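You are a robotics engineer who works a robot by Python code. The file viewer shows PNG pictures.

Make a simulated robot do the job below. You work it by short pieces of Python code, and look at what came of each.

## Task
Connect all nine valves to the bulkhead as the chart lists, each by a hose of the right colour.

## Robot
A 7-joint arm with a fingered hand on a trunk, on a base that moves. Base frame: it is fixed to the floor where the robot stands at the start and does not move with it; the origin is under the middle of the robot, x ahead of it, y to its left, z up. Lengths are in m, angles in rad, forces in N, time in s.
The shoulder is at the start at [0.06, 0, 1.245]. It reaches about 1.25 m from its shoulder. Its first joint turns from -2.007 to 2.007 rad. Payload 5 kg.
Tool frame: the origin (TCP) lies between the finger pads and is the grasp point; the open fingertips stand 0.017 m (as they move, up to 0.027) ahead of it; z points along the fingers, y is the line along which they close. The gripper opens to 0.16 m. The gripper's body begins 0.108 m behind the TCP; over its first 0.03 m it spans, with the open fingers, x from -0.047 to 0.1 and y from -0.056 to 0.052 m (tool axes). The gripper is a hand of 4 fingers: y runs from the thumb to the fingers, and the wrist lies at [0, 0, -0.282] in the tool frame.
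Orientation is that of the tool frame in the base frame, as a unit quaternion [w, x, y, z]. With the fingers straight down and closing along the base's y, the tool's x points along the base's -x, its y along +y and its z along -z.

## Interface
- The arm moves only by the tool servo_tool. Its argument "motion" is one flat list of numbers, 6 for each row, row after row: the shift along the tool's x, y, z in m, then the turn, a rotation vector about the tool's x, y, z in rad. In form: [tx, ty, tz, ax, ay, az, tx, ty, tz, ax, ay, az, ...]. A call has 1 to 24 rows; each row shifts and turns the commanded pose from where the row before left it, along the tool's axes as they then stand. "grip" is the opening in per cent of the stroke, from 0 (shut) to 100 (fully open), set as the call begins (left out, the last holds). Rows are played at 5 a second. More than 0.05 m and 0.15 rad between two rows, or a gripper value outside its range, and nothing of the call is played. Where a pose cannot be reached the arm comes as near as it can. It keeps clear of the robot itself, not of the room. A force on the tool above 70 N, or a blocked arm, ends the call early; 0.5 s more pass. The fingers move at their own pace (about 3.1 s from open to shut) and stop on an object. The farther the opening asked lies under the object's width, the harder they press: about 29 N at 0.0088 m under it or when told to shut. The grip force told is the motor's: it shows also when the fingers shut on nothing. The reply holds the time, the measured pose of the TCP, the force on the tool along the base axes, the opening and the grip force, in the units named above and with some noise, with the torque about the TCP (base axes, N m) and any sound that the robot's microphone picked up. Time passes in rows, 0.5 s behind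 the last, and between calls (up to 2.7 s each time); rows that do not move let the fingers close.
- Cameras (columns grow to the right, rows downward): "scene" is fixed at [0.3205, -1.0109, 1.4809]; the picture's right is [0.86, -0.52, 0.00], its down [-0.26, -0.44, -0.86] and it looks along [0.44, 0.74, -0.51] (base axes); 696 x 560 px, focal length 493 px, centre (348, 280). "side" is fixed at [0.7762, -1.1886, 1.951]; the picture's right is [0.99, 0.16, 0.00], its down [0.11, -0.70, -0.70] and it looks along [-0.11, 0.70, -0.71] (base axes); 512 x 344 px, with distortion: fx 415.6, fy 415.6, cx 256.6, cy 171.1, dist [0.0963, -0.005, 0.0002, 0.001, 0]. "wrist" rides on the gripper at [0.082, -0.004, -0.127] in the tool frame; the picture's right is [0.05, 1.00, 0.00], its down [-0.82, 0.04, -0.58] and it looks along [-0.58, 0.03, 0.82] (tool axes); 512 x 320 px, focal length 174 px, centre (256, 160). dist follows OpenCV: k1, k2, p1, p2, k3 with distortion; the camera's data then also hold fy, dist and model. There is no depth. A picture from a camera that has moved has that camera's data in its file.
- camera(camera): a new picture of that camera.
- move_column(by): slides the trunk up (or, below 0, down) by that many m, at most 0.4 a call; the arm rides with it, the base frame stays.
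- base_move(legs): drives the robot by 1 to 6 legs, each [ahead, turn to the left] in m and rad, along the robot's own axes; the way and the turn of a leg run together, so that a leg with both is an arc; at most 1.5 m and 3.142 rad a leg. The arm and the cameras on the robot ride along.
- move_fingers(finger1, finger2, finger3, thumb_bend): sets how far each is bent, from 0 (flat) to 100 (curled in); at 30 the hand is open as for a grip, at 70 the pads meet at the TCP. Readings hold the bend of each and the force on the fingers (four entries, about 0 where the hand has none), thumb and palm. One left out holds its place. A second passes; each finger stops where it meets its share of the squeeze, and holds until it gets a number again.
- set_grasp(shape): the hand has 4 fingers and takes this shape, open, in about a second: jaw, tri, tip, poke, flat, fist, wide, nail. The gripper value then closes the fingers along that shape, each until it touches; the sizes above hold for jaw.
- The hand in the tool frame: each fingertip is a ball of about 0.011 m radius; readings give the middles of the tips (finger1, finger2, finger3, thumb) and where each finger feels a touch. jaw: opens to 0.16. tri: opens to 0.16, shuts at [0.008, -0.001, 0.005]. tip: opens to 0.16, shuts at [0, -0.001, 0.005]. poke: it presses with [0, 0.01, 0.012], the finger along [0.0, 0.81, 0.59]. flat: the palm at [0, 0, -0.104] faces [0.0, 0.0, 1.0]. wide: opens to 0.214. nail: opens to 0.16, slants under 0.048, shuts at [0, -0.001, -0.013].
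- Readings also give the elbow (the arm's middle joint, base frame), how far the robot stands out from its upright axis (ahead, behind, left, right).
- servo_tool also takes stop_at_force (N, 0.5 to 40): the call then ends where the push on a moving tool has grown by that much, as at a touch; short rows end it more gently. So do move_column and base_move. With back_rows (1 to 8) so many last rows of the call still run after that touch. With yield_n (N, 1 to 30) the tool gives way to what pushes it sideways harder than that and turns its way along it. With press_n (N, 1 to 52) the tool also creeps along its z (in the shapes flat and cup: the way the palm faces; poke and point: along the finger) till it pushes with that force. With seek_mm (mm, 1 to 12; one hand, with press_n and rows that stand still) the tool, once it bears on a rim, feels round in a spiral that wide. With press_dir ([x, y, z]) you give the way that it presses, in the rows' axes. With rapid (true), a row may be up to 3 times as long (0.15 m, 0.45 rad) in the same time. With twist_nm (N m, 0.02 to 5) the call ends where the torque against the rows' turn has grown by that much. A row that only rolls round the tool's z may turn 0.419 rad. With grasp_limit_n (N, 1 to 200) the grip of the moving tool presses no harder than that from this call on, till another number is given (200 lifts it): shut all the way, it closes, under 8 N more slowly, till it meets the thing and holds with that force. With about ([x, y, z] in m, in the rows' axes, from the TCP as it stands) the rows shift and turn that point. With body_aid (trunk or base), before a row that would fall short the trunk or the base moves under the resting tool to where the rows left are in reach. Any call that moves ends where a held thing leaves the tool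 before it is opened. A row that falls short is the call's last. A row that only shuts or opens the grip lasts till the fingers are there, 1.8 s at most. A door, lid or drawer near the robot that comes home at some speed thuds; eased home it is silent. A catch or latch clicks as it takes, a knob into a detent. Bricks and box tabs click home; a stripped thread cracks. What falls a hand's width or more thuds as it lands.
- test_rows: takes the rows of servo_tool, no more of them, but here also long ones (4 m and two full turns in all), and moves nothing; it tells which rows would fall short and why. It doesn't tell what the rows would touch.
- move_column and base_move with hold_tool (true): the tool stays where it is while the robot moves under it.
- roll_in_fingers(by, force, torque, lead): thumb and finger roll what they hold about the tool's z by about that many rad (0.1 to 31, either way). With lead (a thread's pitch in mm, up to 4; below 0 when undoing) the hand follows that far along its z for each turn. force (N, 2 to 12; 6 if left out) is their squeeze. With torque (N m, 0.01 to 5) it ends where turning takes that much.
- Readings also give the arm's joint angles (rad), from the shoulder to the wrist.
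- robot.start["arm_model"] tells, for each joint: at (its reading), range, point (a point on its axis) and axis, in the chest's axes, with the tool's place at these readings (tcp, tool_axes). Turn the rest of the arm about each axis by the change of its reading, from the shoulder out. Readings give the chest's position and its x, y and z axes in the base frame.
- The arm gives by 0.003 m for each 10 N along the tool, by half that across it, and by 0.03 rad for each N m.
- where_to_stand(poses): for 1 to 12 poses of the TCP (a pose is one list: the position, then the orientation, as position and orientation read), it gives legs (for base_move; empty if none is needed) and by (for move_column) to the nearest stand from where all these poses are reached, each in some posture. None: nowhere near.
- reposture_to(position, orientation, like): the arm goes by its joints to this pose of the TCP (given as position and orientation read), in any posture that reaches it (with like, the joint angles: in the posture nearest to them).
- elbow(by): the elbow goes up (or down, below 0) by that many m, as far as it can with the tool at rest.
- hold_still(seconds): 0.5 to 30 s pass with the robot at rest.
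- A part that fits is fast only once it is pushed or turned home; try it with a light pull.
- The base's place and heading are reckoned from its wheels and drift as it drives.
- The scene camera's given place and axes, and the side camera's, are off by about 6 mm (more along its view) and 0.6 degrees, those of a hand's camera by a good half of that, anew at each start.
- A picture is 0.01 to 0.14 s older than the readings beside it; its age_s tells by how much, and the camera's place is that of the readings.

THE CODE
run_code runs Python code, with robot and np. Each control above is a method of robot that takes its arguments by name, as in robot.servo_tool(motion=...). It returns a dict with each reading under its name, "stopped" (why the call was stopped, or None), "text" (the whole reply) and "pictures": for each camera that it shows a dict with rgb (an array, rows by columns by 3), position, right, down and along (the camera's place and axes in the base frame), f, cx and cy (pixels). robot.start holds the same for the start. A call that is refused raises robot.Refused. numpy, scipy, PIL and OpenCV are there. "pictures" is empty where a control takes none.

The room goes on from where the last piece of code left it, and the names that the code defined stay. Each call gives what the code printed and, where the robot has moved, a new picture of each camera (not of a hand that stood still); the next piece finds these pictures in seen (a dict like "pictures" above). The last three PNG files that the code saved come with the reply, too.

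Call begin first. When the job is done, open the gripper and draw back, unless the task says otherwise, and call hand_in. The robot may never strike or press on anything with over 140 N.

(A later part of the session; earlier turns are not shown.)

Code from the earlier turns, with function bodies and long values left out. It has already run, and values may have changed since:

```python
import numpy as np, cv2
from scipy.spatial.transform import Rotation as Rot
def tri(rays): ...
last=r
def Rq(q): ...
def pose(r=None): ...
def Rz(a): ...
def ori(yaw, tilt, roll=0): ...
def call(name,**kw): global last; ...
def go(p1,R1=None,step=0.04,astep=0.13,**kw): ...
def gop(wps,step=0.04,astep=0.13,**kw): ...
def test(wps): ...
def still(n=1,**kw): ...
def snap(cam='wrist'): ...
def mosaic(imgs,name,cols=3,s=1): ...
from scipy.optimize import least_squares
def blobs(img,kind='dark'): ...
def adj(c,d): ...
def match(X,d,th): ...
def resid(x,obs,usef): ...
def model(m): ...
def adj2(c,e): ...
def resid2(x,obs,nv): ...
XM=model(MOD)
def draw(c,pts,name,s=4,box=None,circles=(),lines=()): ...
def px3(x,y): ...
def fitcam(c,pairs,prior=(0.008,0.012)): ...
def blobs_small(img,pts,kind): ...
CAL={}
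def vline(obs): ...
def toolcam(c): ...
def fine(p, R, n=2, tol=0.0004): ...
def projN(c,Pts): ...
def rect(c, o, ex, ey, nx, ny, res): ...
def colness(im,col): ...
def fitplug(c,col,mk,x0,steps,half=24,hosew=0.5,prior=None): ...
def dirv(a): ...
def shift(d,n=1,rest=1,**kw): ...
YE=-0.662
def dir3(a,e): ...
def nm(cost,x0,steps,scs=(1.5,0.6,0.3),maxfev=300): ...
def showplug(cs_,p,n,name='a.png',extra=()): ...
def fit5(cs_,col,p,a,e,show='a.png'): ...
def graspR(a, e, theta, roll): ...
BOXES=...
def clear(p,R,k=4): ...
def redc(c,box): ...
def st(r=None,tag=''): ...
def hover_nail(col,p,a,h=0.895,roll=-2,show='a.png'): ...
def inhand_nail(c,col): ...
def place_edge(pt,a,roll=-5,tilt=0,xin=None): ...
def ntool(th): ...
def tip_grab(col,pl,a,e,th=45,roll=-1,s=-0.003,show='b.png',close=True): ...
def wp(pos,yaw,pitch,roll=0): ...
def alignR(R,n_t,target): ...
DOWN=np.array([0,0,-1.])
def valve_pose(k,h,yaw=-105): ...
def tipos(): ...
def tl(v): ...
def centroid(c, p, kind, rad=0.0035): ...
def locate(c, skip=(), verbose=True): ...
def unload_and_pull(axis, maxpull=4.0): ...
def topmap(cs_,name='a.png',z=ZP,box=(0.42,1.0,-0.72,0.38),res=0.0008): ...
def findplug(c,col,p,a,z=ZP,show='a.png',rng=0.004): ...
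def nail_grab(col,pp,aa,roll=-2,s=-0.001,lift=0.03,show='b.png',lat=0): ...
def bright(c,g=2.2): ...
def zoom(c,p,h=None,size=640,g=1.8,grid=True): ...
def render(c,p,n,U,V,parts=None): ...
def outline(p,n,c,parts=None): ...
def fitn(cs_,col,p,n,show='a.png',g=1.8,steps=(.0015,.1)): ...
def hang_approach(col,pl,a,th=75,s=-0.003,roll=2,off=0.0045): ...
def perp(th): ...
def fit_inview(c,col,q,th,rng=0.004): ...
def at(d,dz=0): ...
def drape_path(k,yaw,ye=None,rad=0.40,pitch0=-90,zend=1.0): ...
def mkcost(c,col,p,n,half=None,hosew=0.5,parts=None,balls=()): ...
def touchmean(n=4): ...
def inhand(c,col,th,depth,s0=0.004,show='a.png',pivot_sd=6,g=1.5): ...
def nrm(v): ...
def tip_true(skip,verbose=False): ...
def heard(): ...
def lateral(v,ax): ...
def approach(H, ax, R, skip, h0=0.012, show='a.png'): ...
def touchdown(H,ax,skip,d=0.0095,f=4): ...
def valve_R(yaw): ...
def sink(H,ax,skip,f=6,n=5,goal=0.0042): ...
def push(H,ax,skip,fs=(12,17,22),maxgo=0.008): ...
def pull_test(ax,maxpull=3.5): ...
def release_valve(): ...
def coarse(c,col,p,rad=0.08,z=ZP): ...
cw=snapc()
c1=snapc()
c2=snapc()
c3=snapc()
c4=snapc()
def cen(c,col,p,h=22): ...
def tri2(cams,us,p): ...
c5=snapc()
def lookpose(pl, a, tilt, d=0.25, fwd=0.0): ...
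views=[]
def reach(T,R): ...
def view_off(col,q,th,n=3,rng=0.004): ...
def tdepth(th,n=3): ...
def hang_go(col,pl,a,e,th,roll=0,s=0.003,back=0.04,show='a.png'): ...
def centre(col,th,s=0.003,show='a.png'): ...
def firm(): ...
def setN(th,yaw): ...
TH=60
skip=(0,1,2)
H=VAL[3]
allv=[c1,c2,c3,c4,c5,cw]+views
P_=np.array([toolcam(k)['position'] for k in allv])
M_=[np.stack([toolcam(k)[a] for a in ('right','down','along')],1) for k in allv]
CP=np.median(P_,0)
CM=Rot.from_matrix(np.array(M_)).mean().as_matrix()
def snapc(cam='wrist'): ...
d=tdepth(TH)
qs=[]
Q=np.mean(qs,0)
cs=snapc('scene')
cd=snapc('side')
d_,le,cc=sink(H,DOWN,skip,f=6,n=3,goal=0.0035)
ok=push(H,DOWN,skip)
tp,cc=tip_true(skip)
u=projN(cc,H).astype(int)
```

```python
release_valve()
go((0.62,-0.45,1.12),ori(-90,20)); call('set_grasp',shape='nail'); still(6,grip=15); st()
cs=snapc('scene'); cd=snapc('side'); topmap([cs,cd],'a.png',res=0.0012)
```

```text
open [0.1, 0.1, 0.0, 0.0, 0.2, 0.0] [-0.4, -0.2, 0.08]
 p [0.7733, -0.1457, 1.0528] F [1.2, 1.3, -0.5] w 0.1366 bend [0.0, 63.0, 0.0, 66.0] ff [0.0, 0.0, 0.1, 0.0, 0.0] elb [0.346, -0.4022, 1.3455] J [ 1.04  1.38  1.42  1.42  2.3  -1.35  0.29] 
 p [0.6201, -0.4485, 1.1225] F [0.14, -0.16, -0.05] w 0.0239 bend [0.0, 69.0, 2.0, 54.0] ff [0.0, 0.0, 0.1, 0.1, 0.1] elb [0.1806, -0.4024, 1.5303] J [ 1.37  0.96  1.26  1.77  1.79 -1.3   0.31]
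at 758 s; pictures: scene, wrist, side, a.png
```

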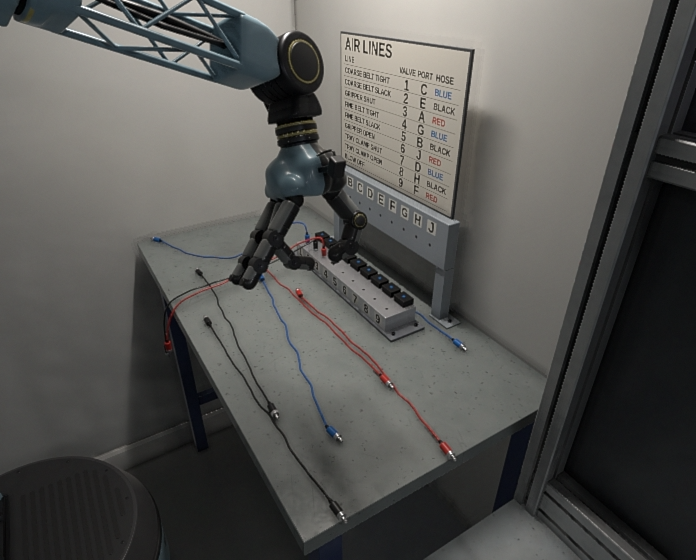

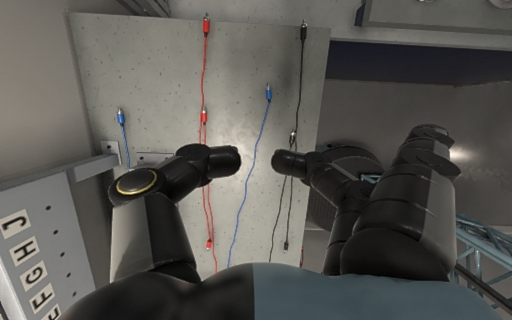

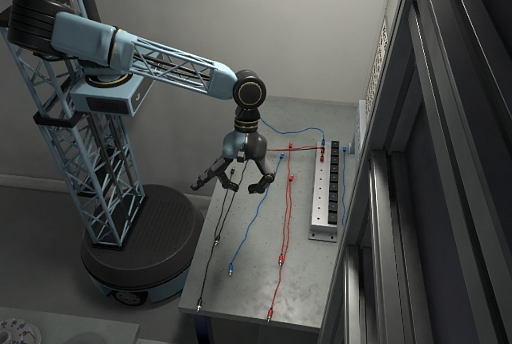

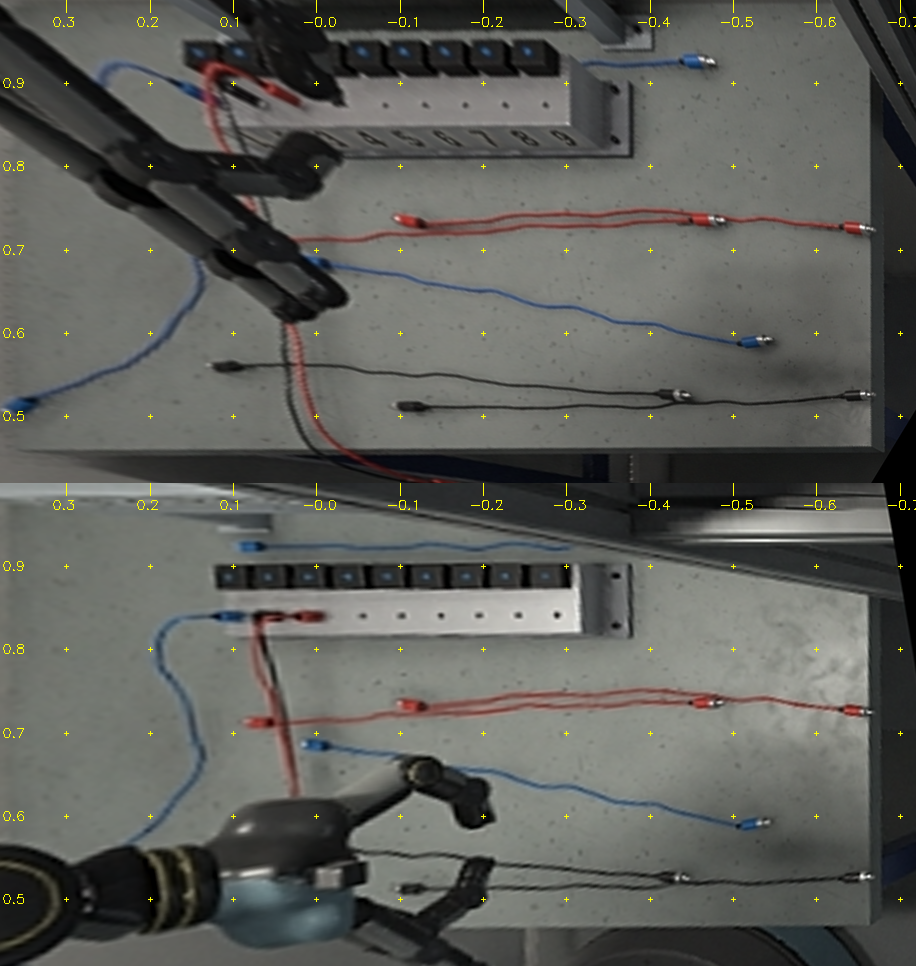

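```python
COR=[np.eye(3),np.zeros(3)]
def pose(r=None):
    r=r or last
    return COR[0]@np.array(r['position'])+COR[1],COR[0]@Rq(r['orientation'])
def snapc(cam='wrist'):
    c=adj(snap(cam),CAL[cam])
    if cam=='wrist':
        c['position']=COR[0]@c['position']+COR[1]
        for a in ('right','down','along'): c[a]=COR[0]@c[a]
        M=np.stack([c['right'],c['down'],c['along']],1); c['Rt']=M@CM.T; c['tcp']=c['position']-c['Rt']@CP
    return c
REFP=[(np.array([0.70,-0.30,1.06]),ori(0,50)),(np.array([0.70,-0.12,1.08]),ori(0,50))]
print(test(REFP)); 
for w in REFP: print(clear(*w,2))
ref=[]
for w in REFP:
    go(*w,step=0.03); still(2); c=snapc(); cc=locate(c,skip=(0,1,2)); ref.append(c)
mosaic([k['rgb'] for k in ref],'a.png',cols=2,s=1.5); st()
```

```text
every row is in reach
fingertips at the last pose, as now bent (base frame): [[0.709, -0.245, 1.112], [0.692, -0.143, 1.088], [0.672, -0.242, 1.065], [0.691, -0.095, 1.089]]
[(0.1832, 'th', 'block'), (0.1833, 'f2', 'block')]
[(0.1999, 'th', 'block'), (0.2, 'f2', 'block')]
locate err [ 0.0003 -0.0005  0.0004 -0.0007 -0.0003 -0.0006] [(3, 0.0), (4, 0.0), (5, 0.0), (6, 0.0), (7, 0.1), (8, 0.0), (18, 0.0), (19, 0.0), (20, 0.1), (21, 0.0), (22, 0.0), (23, 0.0), (24, 0.0), (25, 0.0), (26, 0.0)]
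locate err [-0.0004 -0.0011 -0.0002  0.0005  0.0013 -0.0023] [(3, 0.0), (4, 0.0), (5, 0.1), (6, 0.1), (7, 0.1), (8, 0.1), (9, 0.0), (10, 0.1), (11, 0.1), (12, 0.0), (13, 0.0), (14, 0.0), (15, 0.0), (16, 0.1), (17, 0.1), (18, 0.0), (19, 0.1), (20, 0.1), (21, 0.1), (22, 0.0), (23, 0.0), (24, 0.0), (25, 0.1), (26, 0.1)]
 p [0.7002, -0.1193, 1.0781] F [0.36, 0.25, 0.12] w 0.0239 bend [1.0, 69.0, 3.0, 54.0] ff [0.0, 0.0, 0.0, 0.0, 0.0] elb [0.204, -0.4441, 1.4297] J [ 1.34  1.19  1.38  2.37  0.73 -0.86 -0.05]
at 764 s; pictures: scene, wrist, side, a.png
```

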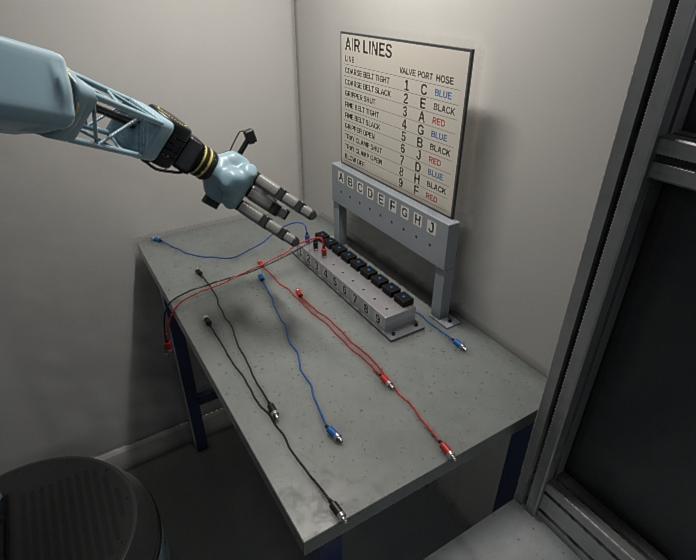

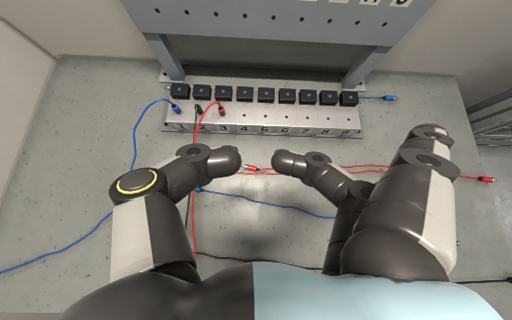

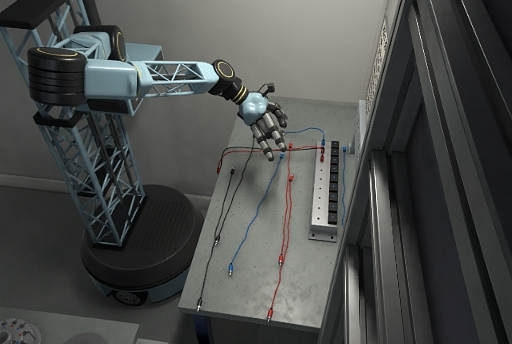

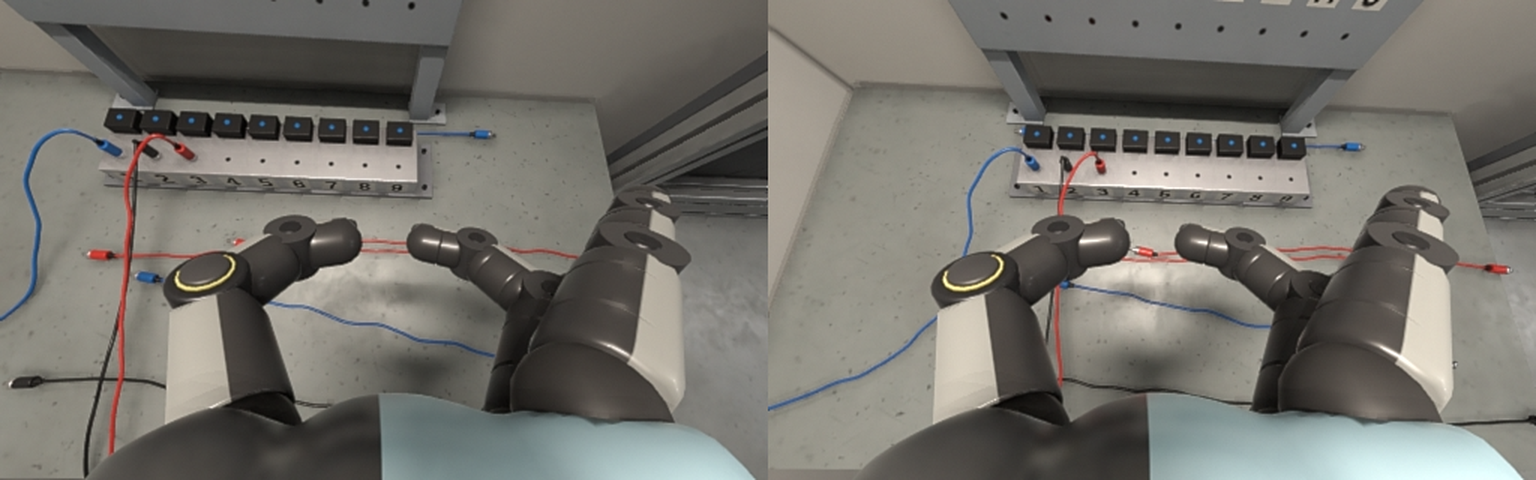

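```python
go((0.58,-0.42,1.20),ori(-70,20),step=0.04); st()
r=call('base_move',legs=[[0,-1.25],[0.17,0]],hold_tool=True); print(r['stopped'],r['robot x, y, heading'],r['stands out']); st()
```

```text
p [0.5803, -0.4198, 1.2021] F [-0.1, 0.6, -0.6] w 0.0239 bend [1.0, 69.0, 3.0, 54.0] ff [0.0, 0.1, 0.1, 0.1, 0.1] elb [0.0975, -0.3938, 1.5601] J [ 1.58  0.91  1.5   1.92  1.83 -1.29 -0.02] 
None [0.0569, -0.1589, -1.234] [0.512, 0.31, 0.501, 0.35]
 p [0.5819, -0.4209, 1.2015] F [-0.5, 0.5, 0.5] w 0.0239 bend [1.0, 69.0, 3.0, 54.0] ff [0.1, 0.1, 0.0, 0.0, 0.0] elb [0.1763, -0.5642, 1.6039] J [ 0.18  0.8   1.63  2.16  1.91 -1.33  0.4 ]
at 780 s; pictures: scene, wrist, side
```

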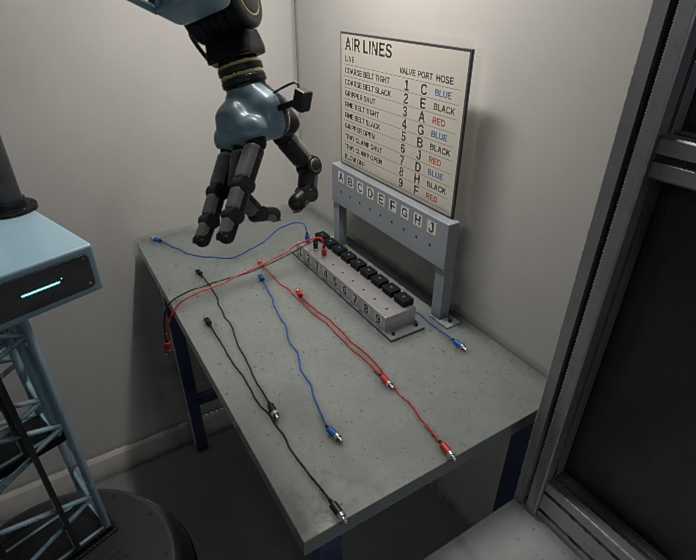

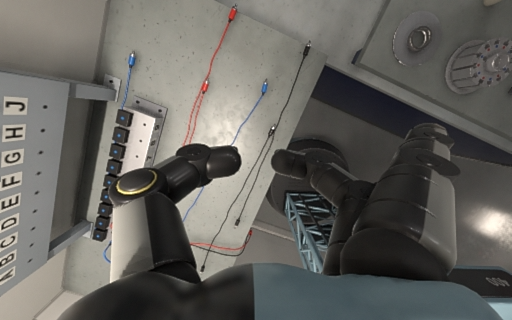

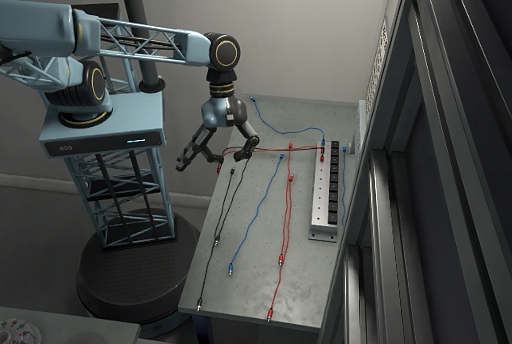

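```python
r=call('base_move',legs=[[0,1.15]],hold_tool=True); print(r['stopped'],r['robot x, y, heading'],r['stands out']); st()
REFP=[(np.array([0.70,-0.30,1.06]),ori(0,40)),(np.array([0.72,-0.12,1.08]),ori(0,45))]
print(test(REFP))
ref2=[]
for w in REFP:
    go(*w,step=0.03); still(2); c=snapc(); ref2.append(c); st()
draw(ref2[1],list(XM),'a.png',4,(120,0,400,150))
```

```text
None [0.0552, -0.1613, -0.088] [0.625, 0.31, 0.35, 0.477]
 p [0.5806, -0.4182, 1.203] F [0.2, 0.5, 0.4] w 0.0239 bend [1.0, 69.0, 3.0, 54.0] ff [0.0, 0.0, 0.0, 0.0, 0.1] elb [0.1548, -0.5511, 1.5774] J [ 1.49  0.89  1.72  2.22  1.86 -1.38  0.33] 
every row is in reach
fingertips at the last pose, as now bent (base frame): [[0.732, -0.244, 1.111], [0.713, -0.142, 1.087], [0.692, -0.241, 1.066], [0.711, -0.094, 1.089]]
 p [0.7006, -0.2992, 1.0575] F [0.03, -0.22, 0.21] w 0.0239 bend [1.0, 69.0, 3.0, 54.0] ff [0.0, 0.1, 0.1, 0.0, 0.0] elb [0.2296, -0.6196, 1.4402] J [ 1.34  1.18  1.42  2.41  1.   -0.86 -0.25] 
 p [0.7211, -0.1226, 1.0794] F [-0.38, -0.03, 0.19] w 0.0239 bend [1.0, 69.0, 3.0, 54.0] ff [0.0, 0.0, 0.0, 0.0, 0.0] elb [0.4025, -0.54, 1.4282] J [ 0.93  1.21  1.46  2.45  0.9  -1.2   0.12] 
at 796 s; pictures: scene, wrist, side, a.png
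```

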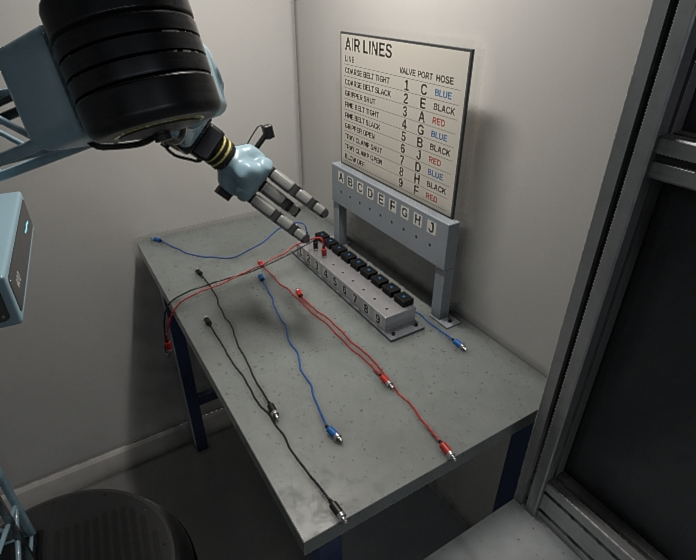

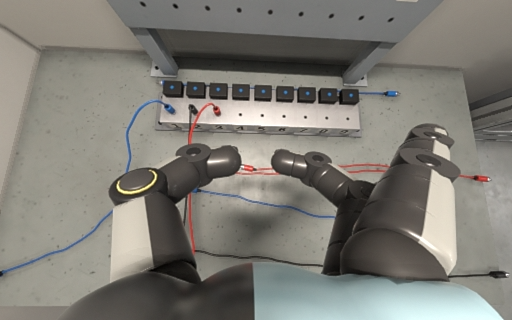

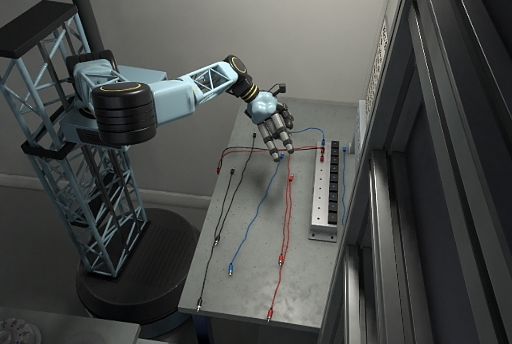

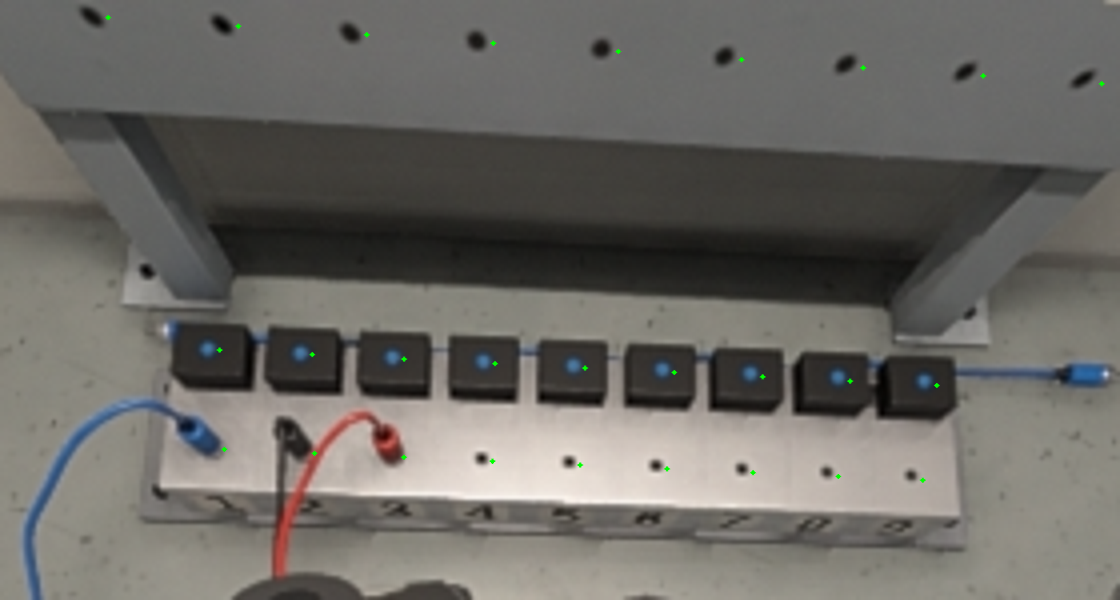

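```python
def xform(c,x):
    R_=Rz(np.degrees(x[2])); o=np.array([0.85,-0.14,0]); cc=dict(c)
    cc['position']=R_@(c['position']-o)+o+[x[0],x[1],0]
    for a in ('right','down','along'): cc[a]=R_@c[a]
    return cc
def register(cams,skip,x0=(0,0,0)):
    x=np.array(x0,float)
    for it in range(2):
        ob=[]
        for c in cams:
            cx=xform(c,x)
            for j in range(27):
                if j in skip: continue
                u=centroid(cx,XM[j],'dark' if j<18 else 'blue')
                if u is not None and np.linalg.norm(u-projN(cx,XM[j]))<(7 if it==0 else 3): ob.append((c,j,u))
        s=least_squares(lambda x:np.concatenate([projN(xform(c,x),XM[j])-u for c,j,u in ob]),x,loss='cauchy',f_scale=0.7,x_scale=0.001); x=s.x
    print('register',x,len(ob),'rms px',np.sqrt((s.fun**2).mean()))
    R_=Rz(np.degrees(x[2])); o=np.array([0.85,-0.14,0]); t_=o-R_@o+[x[0],x[1],0]
    COR[0],COR[1]=R_@COR[0],R_@COR[1]+t_
    return x
for w in [(np.array([0.72,-0.22,1.03]),ori(-20,55)),(np.array([0.74,-0.25,1.05]),ori(-90,0))]:
    print(clear(*w,1)); go(*w,step=0.03); still(2); ref2.append(snapc())
x=register(ref2,(0,1,2),(0,-0.005,0)); print(COR)
for c in ref2:
    cx=xform(c,x); M=np.stack([cx['right'],cx['down'],cx['along']],1); cx['Rt']=M@CM.T; cx['tcp']=cx['position']-cx['Rt']@CP
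    cc=locate(cx,skip=(0,1,2),verbose=False); print(cc['tcp']-cx['tcp'])
```

```text
[(0.1422, 'th', 'block')]
[(0.1235, 'thp', 'bulk')]
register [-0.0019 -0.0047 -0.0046] 71 rms px 0.672201265155418
[array([[ 1.    ,  0.0046,  0.    ],
       [-0.0046,  1.    ,  0.    ],
       [ 0.    ,  0.    ,  1.    ]]), array([-0.0012, -0.0008,  0.    ])]
[ 0.0008 -0.     -0.0012]
[ 0.0002 -0.0005  0.0007]
[ 0.0007  0.0008 -0.0006]
[0.0003 0.0014 0.0006]
at 801 s; pictures: scene, wrist, side
```

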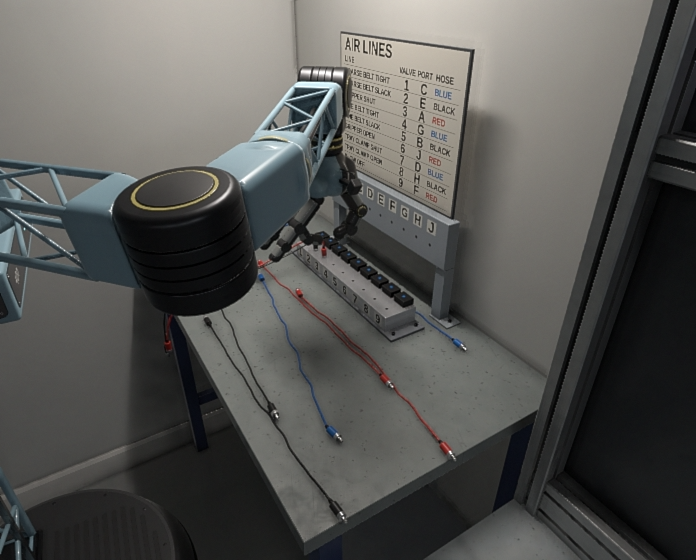

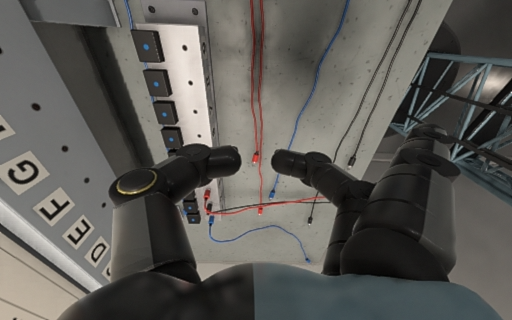

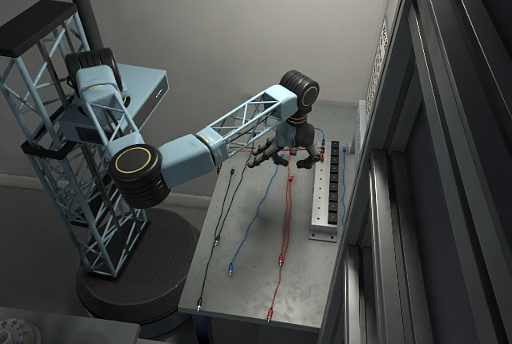

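```python
go((0.60,-0.50,1.0),ori(-88,0),step=0.03); still(1); c=snapc()
p=coarse(c,'b',(0.59,-0.525)); print(p)
pp,aa=hover_nail('b',p,-87)
c=nail_grab('b',pp,aa); xin=inhand_nail(c,'b'); print(xin)
```

```text
[ 0.59  -0.525  0.858]
plug [ 0.5891 -0.5256  0.858 ] -85.15131454649952 -123.86045252410894
refit [ 0.0005 -0.0002  0.    ] down at [-0.0001 -0.0013 -0.0016] [-0.5, 0.9, 4.1]
up p [0.5903, -0.5219, 0.8792] F [-0.01, -0.01, -0.27] w 0.0061 bend [17.0, 74.0, 17.0, 58.0] ff [0.1, 6.0, 0.0, 0.0, 6.4] elb [0.1557, -0.6599, 1.1762] J [ 1.49  1.72  1.48  1.96  1.4  -1.58  0.31] 
[ 0.0002 -0.0023  4.4535]
at 815 s; pictures: scene, wrist, side, a.png, b.png
```

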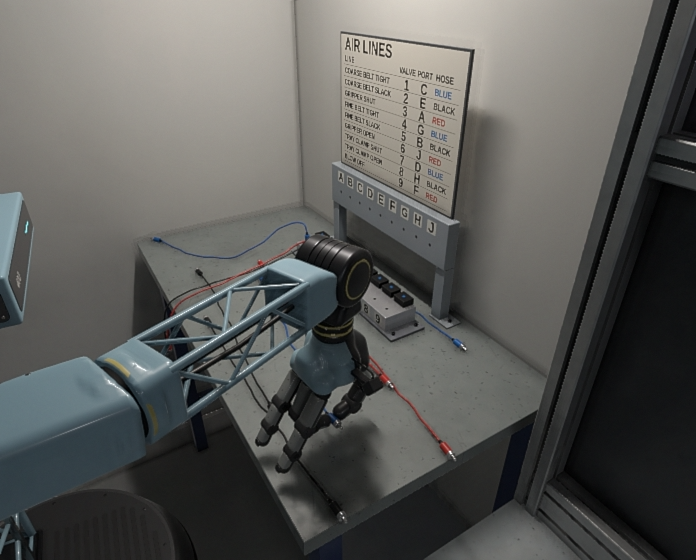

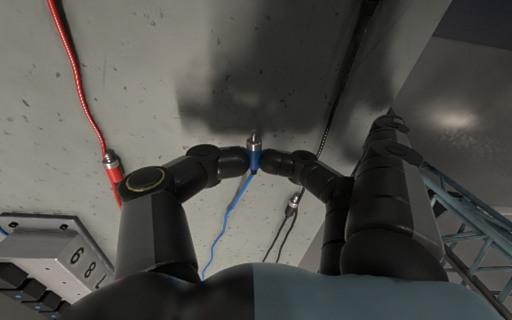

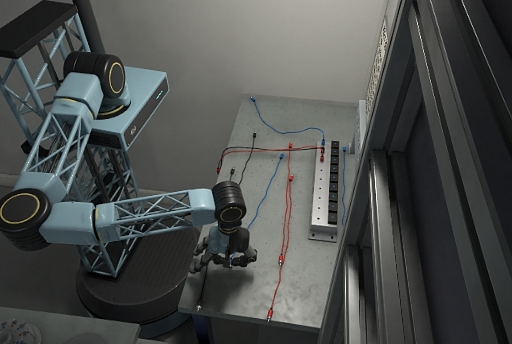

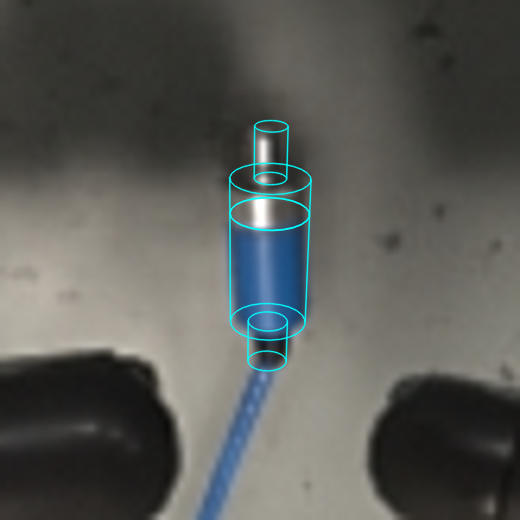

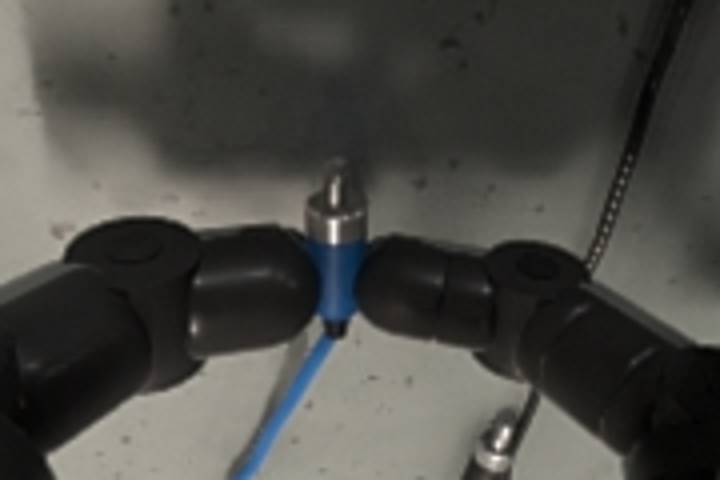

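```python
def edge_v(c,u,v0,v1):
    g=c['rgb'][v0:v1,u-3:u+4].astype(float).mean((1,2)); d=-np.diff(g); i=np.argmax(d); w=np.clip(d[max(i-2,0):i+3],0,None)
    return v0+(np.arange(max(i-2,0),max(i-2,0)+len(w))*w).sum()/w.sum()+0.5
rows_=[]
for k in (cw,c1,c3,c5,views[0],views[2]):
    v=edge_v(k,225,5,100); o=k['position']; dd=k['along']+k['right']*(225-k['cx'])/k['f']+k['down']*(v-k['cy'])/k['f']
    print(o,v,[(z,round(float(o[1]+dd[1]*(z-o[2])/dd[2]),3)) for z in (0.8,0.7,0.6,0.5,0.3,0.1)])
mosaic([cw['rgb'],c1['rgb'],c5['rgb'],views[2]['rgb']],'a.png',cols=2,s=1.3)
```

```text
[ 0.6019 -0.6844  1.0285] 18.050169109357384 [(0.8, -0.698), (0.7, -0.704), (0.6, -0.71), (0.5, -0.716), (0.3, -0.728), (0.1, -0.74)]
[ 0.5896 -0.8106  0.9488] 73.10221402214022 [(0.8, -0.747), (0.7, -0.704), (0.6, -0.661), (0.5, -0.618), (0.3, -0.532), (0.1, -0.446)]
[ 0.5887 -0.825   0.9832] 72.85064935064935 [(0.8, -0.746), (0.7, -0.703), (0.6, -0.66), (0.5, -0.618), (0.3, -0.532), (0.1, -0.446)]
[ 0.5906 -0.8354  0.966 ] 72.39569377990429 [(0.8, -0.753), (0.7, -0.703), (0.6, -0.654), (0.5, -0.604), (0.3, -0.505), (0.1, -0.406)]
[ 0.5806 -0.8262  0.9825] 87.66368286445012 [(0.8, -0.747), (0.7, -0.704), (0.6, -0.661), (0.5, -0.618), (0.3, -0.532), (0.1, -0.445)]
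[ 0.4722 -0.8016  0.9729] 94.74840764331209 [(0.8, -0.752), (0.7, -0.723), (0.6, -0.694), (0.5, -0.665), (0.3, -0.607), (0.1, -0.549)]
at 815 s; pictures: a.png
```

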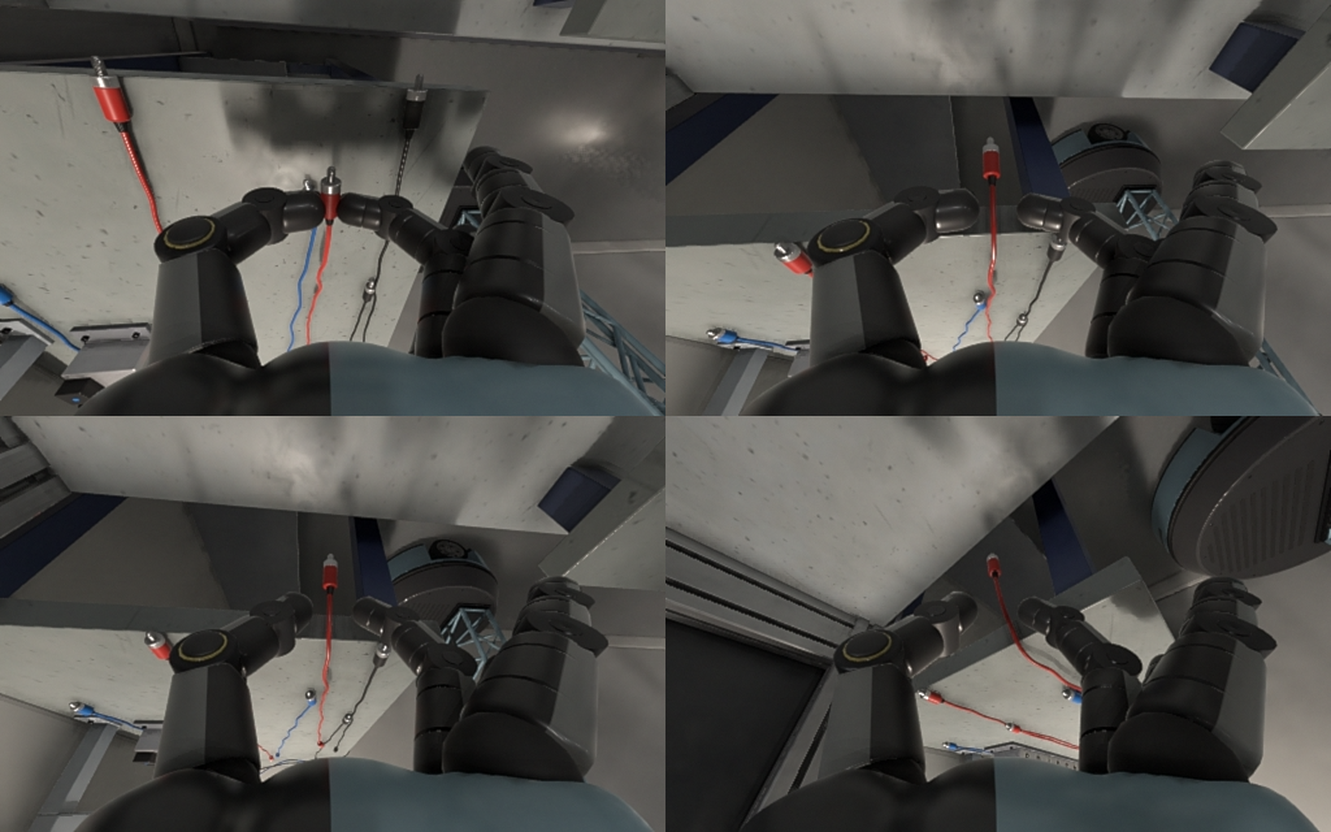

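```python
BOXES['low']=((-0.5,-1.6,0.6),(0.84,-0.704,0.70))
def hang_place(x,xin,a=-90,pitch=-48,roll=-14,out=0.031,z=0.815):
    q=np.array([xin[0],xin[1],-0.008])
    def P(pt,e,r): R=graspR(a-xin[2]*0,e,0,r); return np.array(pt)-R@q,R
    W=[P((x,YE+0.03,0.885),0,-4),P((x,YE-0.03,0.88),-10,-8),P((x,YE-0.042,0.855),-28,roll),P((x,YE-out-0.005,z+0.012),pitch+5,roll),P((x,YE-out,z),pitch,roll)]
    for w in W[2:]: print(clear(*w,2),'%.3f'%reach(*w))
    t=test(W); print(t.split('\n')[0])
    if 'every row' not in t: return None
    gop(W[:3],step=0.012); gop(W[3:],step=0.008,astep=0.08,stop_at_force=2.5); still(2); print('err',pose()[0]-W[-1][0]); st()
    return snapc()
c=hang_place(0.605,xin)
cs=snapc('scene'); cd=snapc('side'); pt=np.array([0.605,YE-0.031,0.815])
mosaic([zoom(cs,pt,h=45,size=520,grid=False),zoom(cd,pt,h=30,size=520,grid=False),zoom(c,pt,h=70,size=520,grid=False)],'a.png')
```

```text
[(0.0205, 'th', 'table'), (0.0249, 'thm', 'table')] 0.879
[(0.0108, 'th', 'table'), (0.0171, 'thm', 'table')] 0.933
[(0.0048, 'th', 'table'), (0.0116, 'thm', 'table')] 0.949
every row is in reach
err [-0.0011 -0.002  -0.0002]
 p [0.6041, -0.6859, 0.8102] F [-0.15, -0.19, 0.55] w 0.006 bend [17.0, 74.0, 17.0, 58.0] ff [0.0, 6.1, 0.0, 0.0, 6.2] elb [0.3428, -0.5918, 1.1206] J [ 1.09  1.84  1.48  0.52  2.02 -2.   -0.7 ]
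at 822 s; pictures: scene, wrist, side, a.png
```

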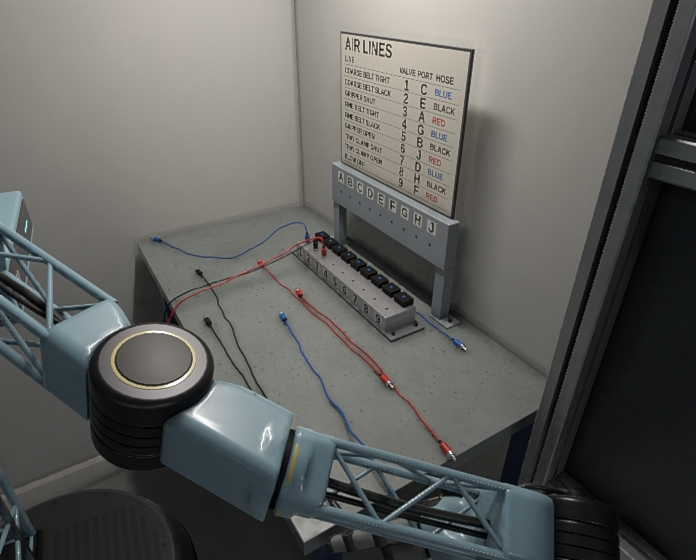

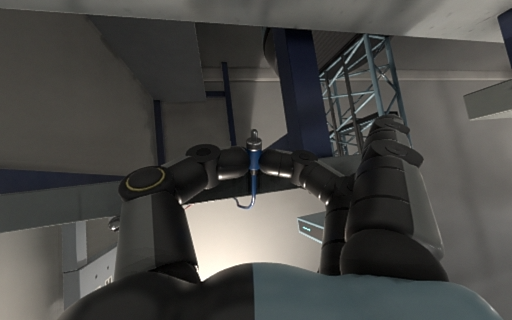

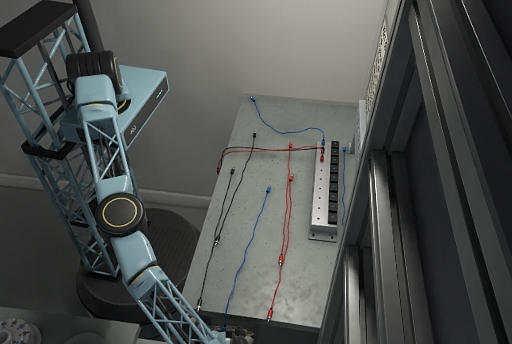

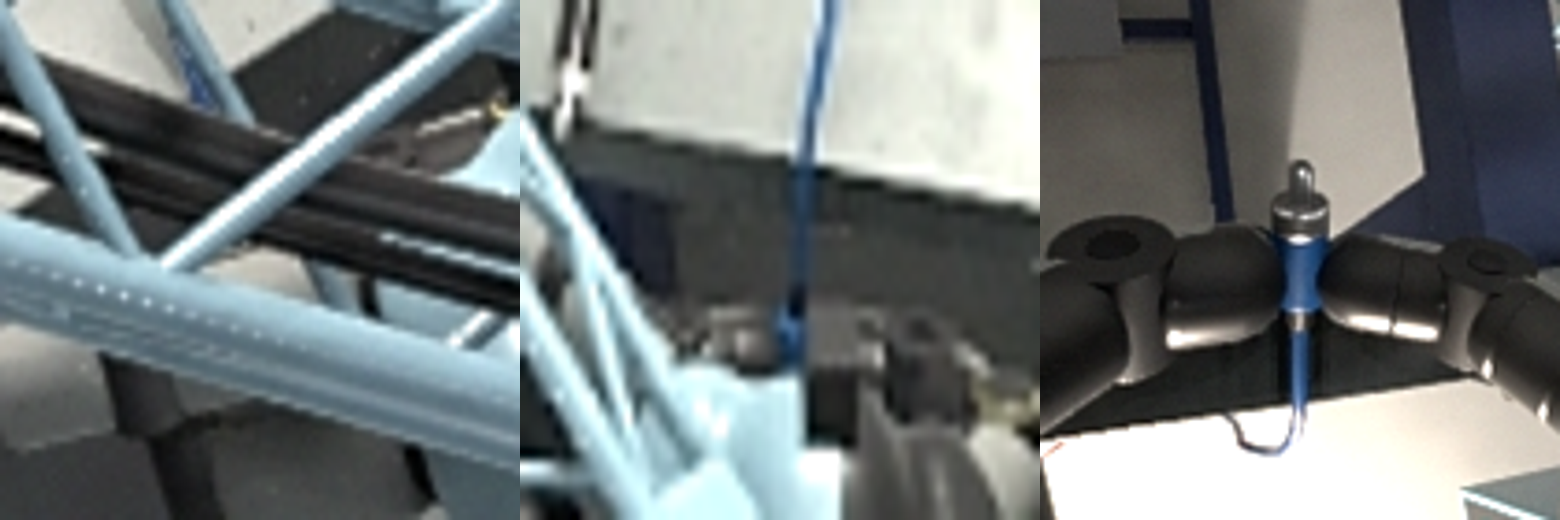

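```python
def let_go():
    still(2,grasp_limit_n=3); still(4,grip=15); still(2)
    p0,R0=pose(); go(p0-R0[:,2]*0.02+[0,-0.005,0.005],R0,step=0.012)
def look2(col,pl,specs=((-90,-25,0.20),(-135,-22,0.22)),n0=(0,-0.3,-1),h=22,nshot=2):
    V=[]
    for i,(a,t,d) in enumerate(specs):
        w=lookpose(pl,a,t,d); cl=clear(*w,1)
        while cl[0][0]<0.015: d+=0.01; w=lookpose(pl,a,t,d); cl=clear(*w,1)
        go(*w,step=0.025)
        if i==0 and last['shape']!='tip': call('set_grasp',shape='tip'); still(5,grip=17)
        still(2)
        for j in range(nshot): V.append(snapc())
    g=tri2(V,[cen(k,col,pl,h) for k in V],pl) if col!='k' else np.array(pl)
    p_,n_,f=fitn(V,col,g,n0,show=None); print('tri',g,'fit',p_,n_,'az %.1f el %.1f'%(np.degrees(np.arctan2(n_[1],n_[0])),np.degrees(np.arcsin(n_[2]))),f)
    showplug([bright(k,1.8) for k in V[::nshot]],p_,n_,'a.png')
    return p_,n_,V
let_go()
p_,n_,V=look2('b',np.array([0.605,YE-0.031,0.808]))
```

```text
tri [ 0.596  -0.6971  0.789 ] fit [ 0.5961 -0.6965  0.7919] [-0.0468 -0.2925 -0.9551] az -99.1 el -72.8 -531.7957943428331
at 840 s; pictures: scene, wrist, side, a.png
```

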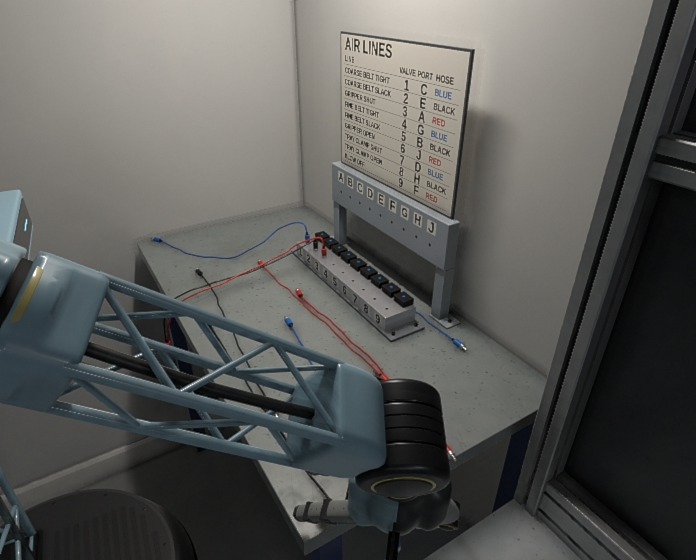

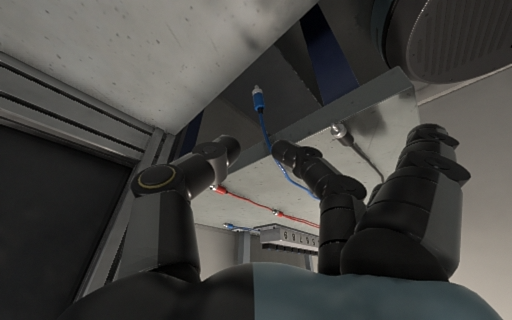

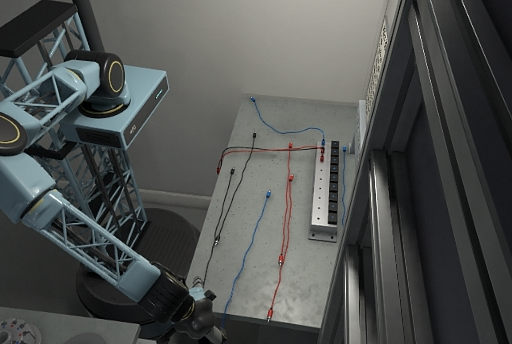

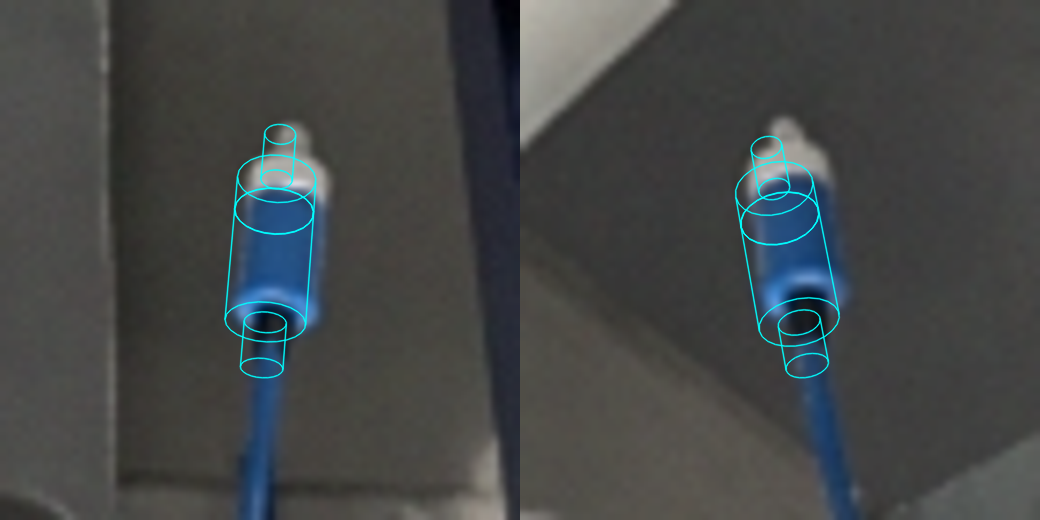

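```python
def light(col,th,show='b.png'):
    still(6,grip=0,grasp_limit_n=3); ff=last['finger forces']; d=tdepth(th)
    print('light',ff,'depth',d,'w',last['gripper_width'])
    c=snapc()
    if d is None: draw(bright(c,1.6),[],show,5,(200,90,320,200)); return None,None,None
    q,n=inhand(c,col,th,d,s0=0.003,show=show); return d,q,n
TH=52; pl=(p_+np.array([0.596,-0.6971,0.789]))/2
go(*lookpose(pl,-90,-25,0.20),step=0.025)
m=hang_go('b',pl,-92,-76,TH,roll=-8,back=0.04,show='a.png')
d,q,n=light('b',TH)
```

```text
clear [(0.0165, 'f3', 'table'), (0.0195, 'th', 'table'), (0.0222, 'f3d', 'table')] reach 0.842
  axial -0.0003 lateral 0.0004 yaw 2.2 sd [0.0001 0.0015 1.2584] [0.1, -0.8, 0.8]
light [0.0, 0.1, 0.1, 0.0, 0.2, 0.0] depth None w 0.0
at 859 s; pictures: scene, wrist, side, a.png, b.png
```

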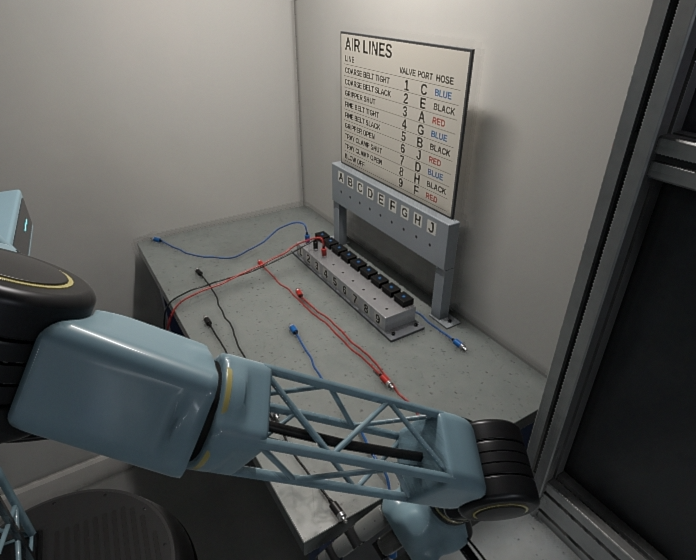

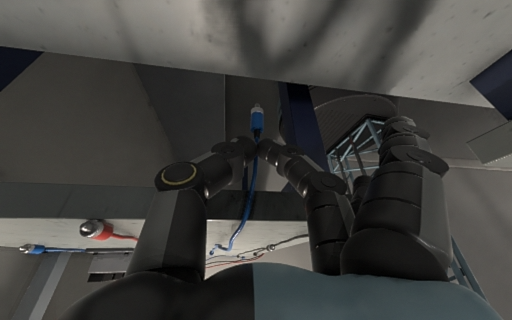

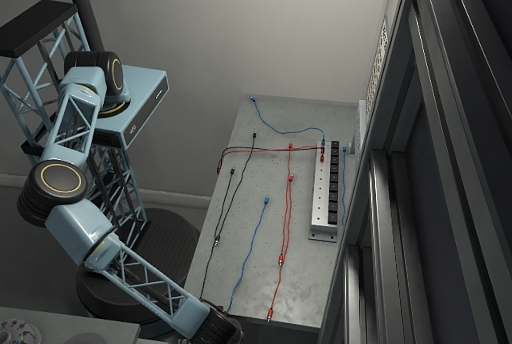

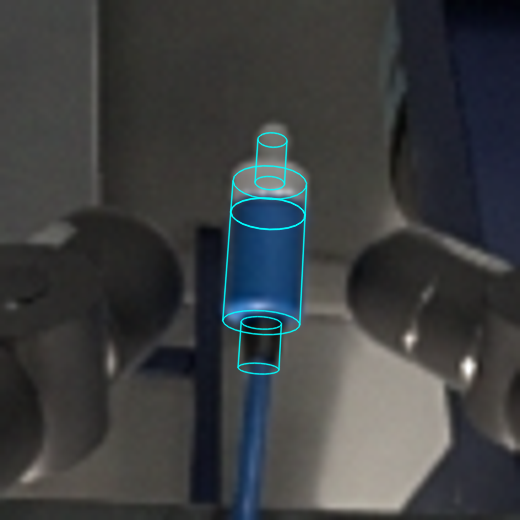

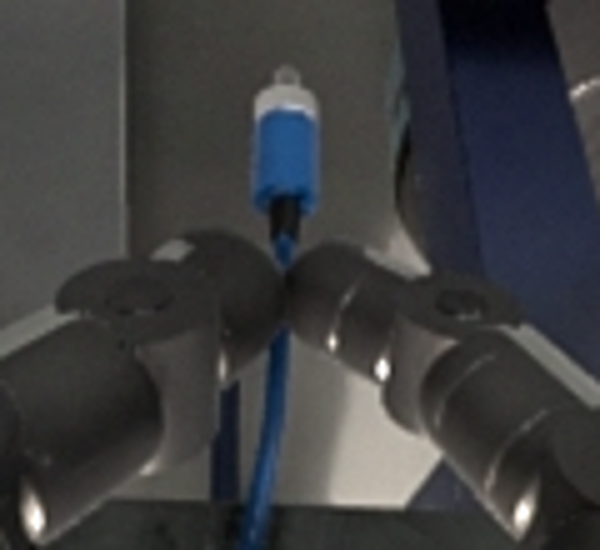

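```python
cmiss=snapc()
still(5,grip=17); still(3)
p0,R0=pose(); k=snapc(); print(cen(k,'b',p0+[0,0,-0.035],20))
go(p0-R0[:,2]*0.02+[0,-0.01,0.005],R0,step=0.01)
pl=np.array([0.596,-0.695,0.76])
def views_of(pl,specs,nshot=5):
    V=[]
    for (a,t,d) in specs:
        w=lookpose(pl,a,t,d); cl=clear(*w,1)
        while cl[0][0]<0.012: d+=0.01; w=lookpose(pl,a,t,d); cl=clear(*w,1)
        go(*w,step=0.025); still(2); V.append([snapc() for j in range(nshot)]); print('view',a,t,'d %.2f'%d,'err',pose()[0]-w[0])
    return V
V=views_of(pl,((-55,-25,0.2),(-90,-30,0.2),(-135,-25,0.22)))
def fit2d(c,col,p,n):
    # image-plane shift of the plug model in one picture
    k=mkcost(c,col,np.array(p),n); r=nrm(p-c['position']); a=nrm(np.cross(c['down'],r)); b=np.cross(r,a)
    g=np.arange(-0.006,0.0061,0.002); cost=lambda x:k(p+x[0]*a+x[1]*b,n)
    x0=min(([i,j] for i in g for j in g),key=cost); x,f=nm(cost,x0,[.001,.001],scs=(1.0,0.4)); return p+x[0]*a+x[1]*b,x
def tri_fit(V,col,p,n,it=2):
    for _ in range(it):
        rays=[]; 
        for vs in V:
            ps=[fit2d(c,col,p,n) for c in vs]
            o=np.mean([c['position'] for c in vs],0); m=np.mean([x[0] for x in ps],0); rays.append((o,nrm(m-o)))
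            if _==it-1: print('   sd',np.std([x[1] for x in ps],0))
        p,res=tri(rays)
    print('tri',p,'res',np.round(res,4)); return p
allV=sum(V,[]); g=tri2(allV,[cen(k,'b',pl,20) for k in allV],pl); print(g)
p_,n_,f=fitn([v[0] for v in V]+[v[2] for v in V],'b',g,(0,-0.15,-1),show=None); print(p_,n_)
p_=tri_fit(V,'b',p_,n_)
showplug([bright(v[0],1.8) for v in V],p_,n_,'a.png')
```

```text
[245.3077 118.2308]
view -55 -25 d 0.20 err [ 0.0008 -0.0016 -0.0017]
view -90 -30 d 0.20 err [0.0001 0.0011 0.0007]
view -135 -25 d 0.26 err [ 0.0005 -0.0002  0.0004]
[ 0.5958 -0.7087  0.7701]
[ 0.6008 -0.6955  0.7609] [-0.0056 -0.1188 -0.9929]
   sd [0.0003 0.0002]
   sd [0.0003 0.0001]
   sd [0.0006 0.0004]
tri [ 0.601  -0.6948  0.7604] res [0.0003 0.0003 0.0002]
at 877 s; pictures: scene, wrist, side, a.png
```

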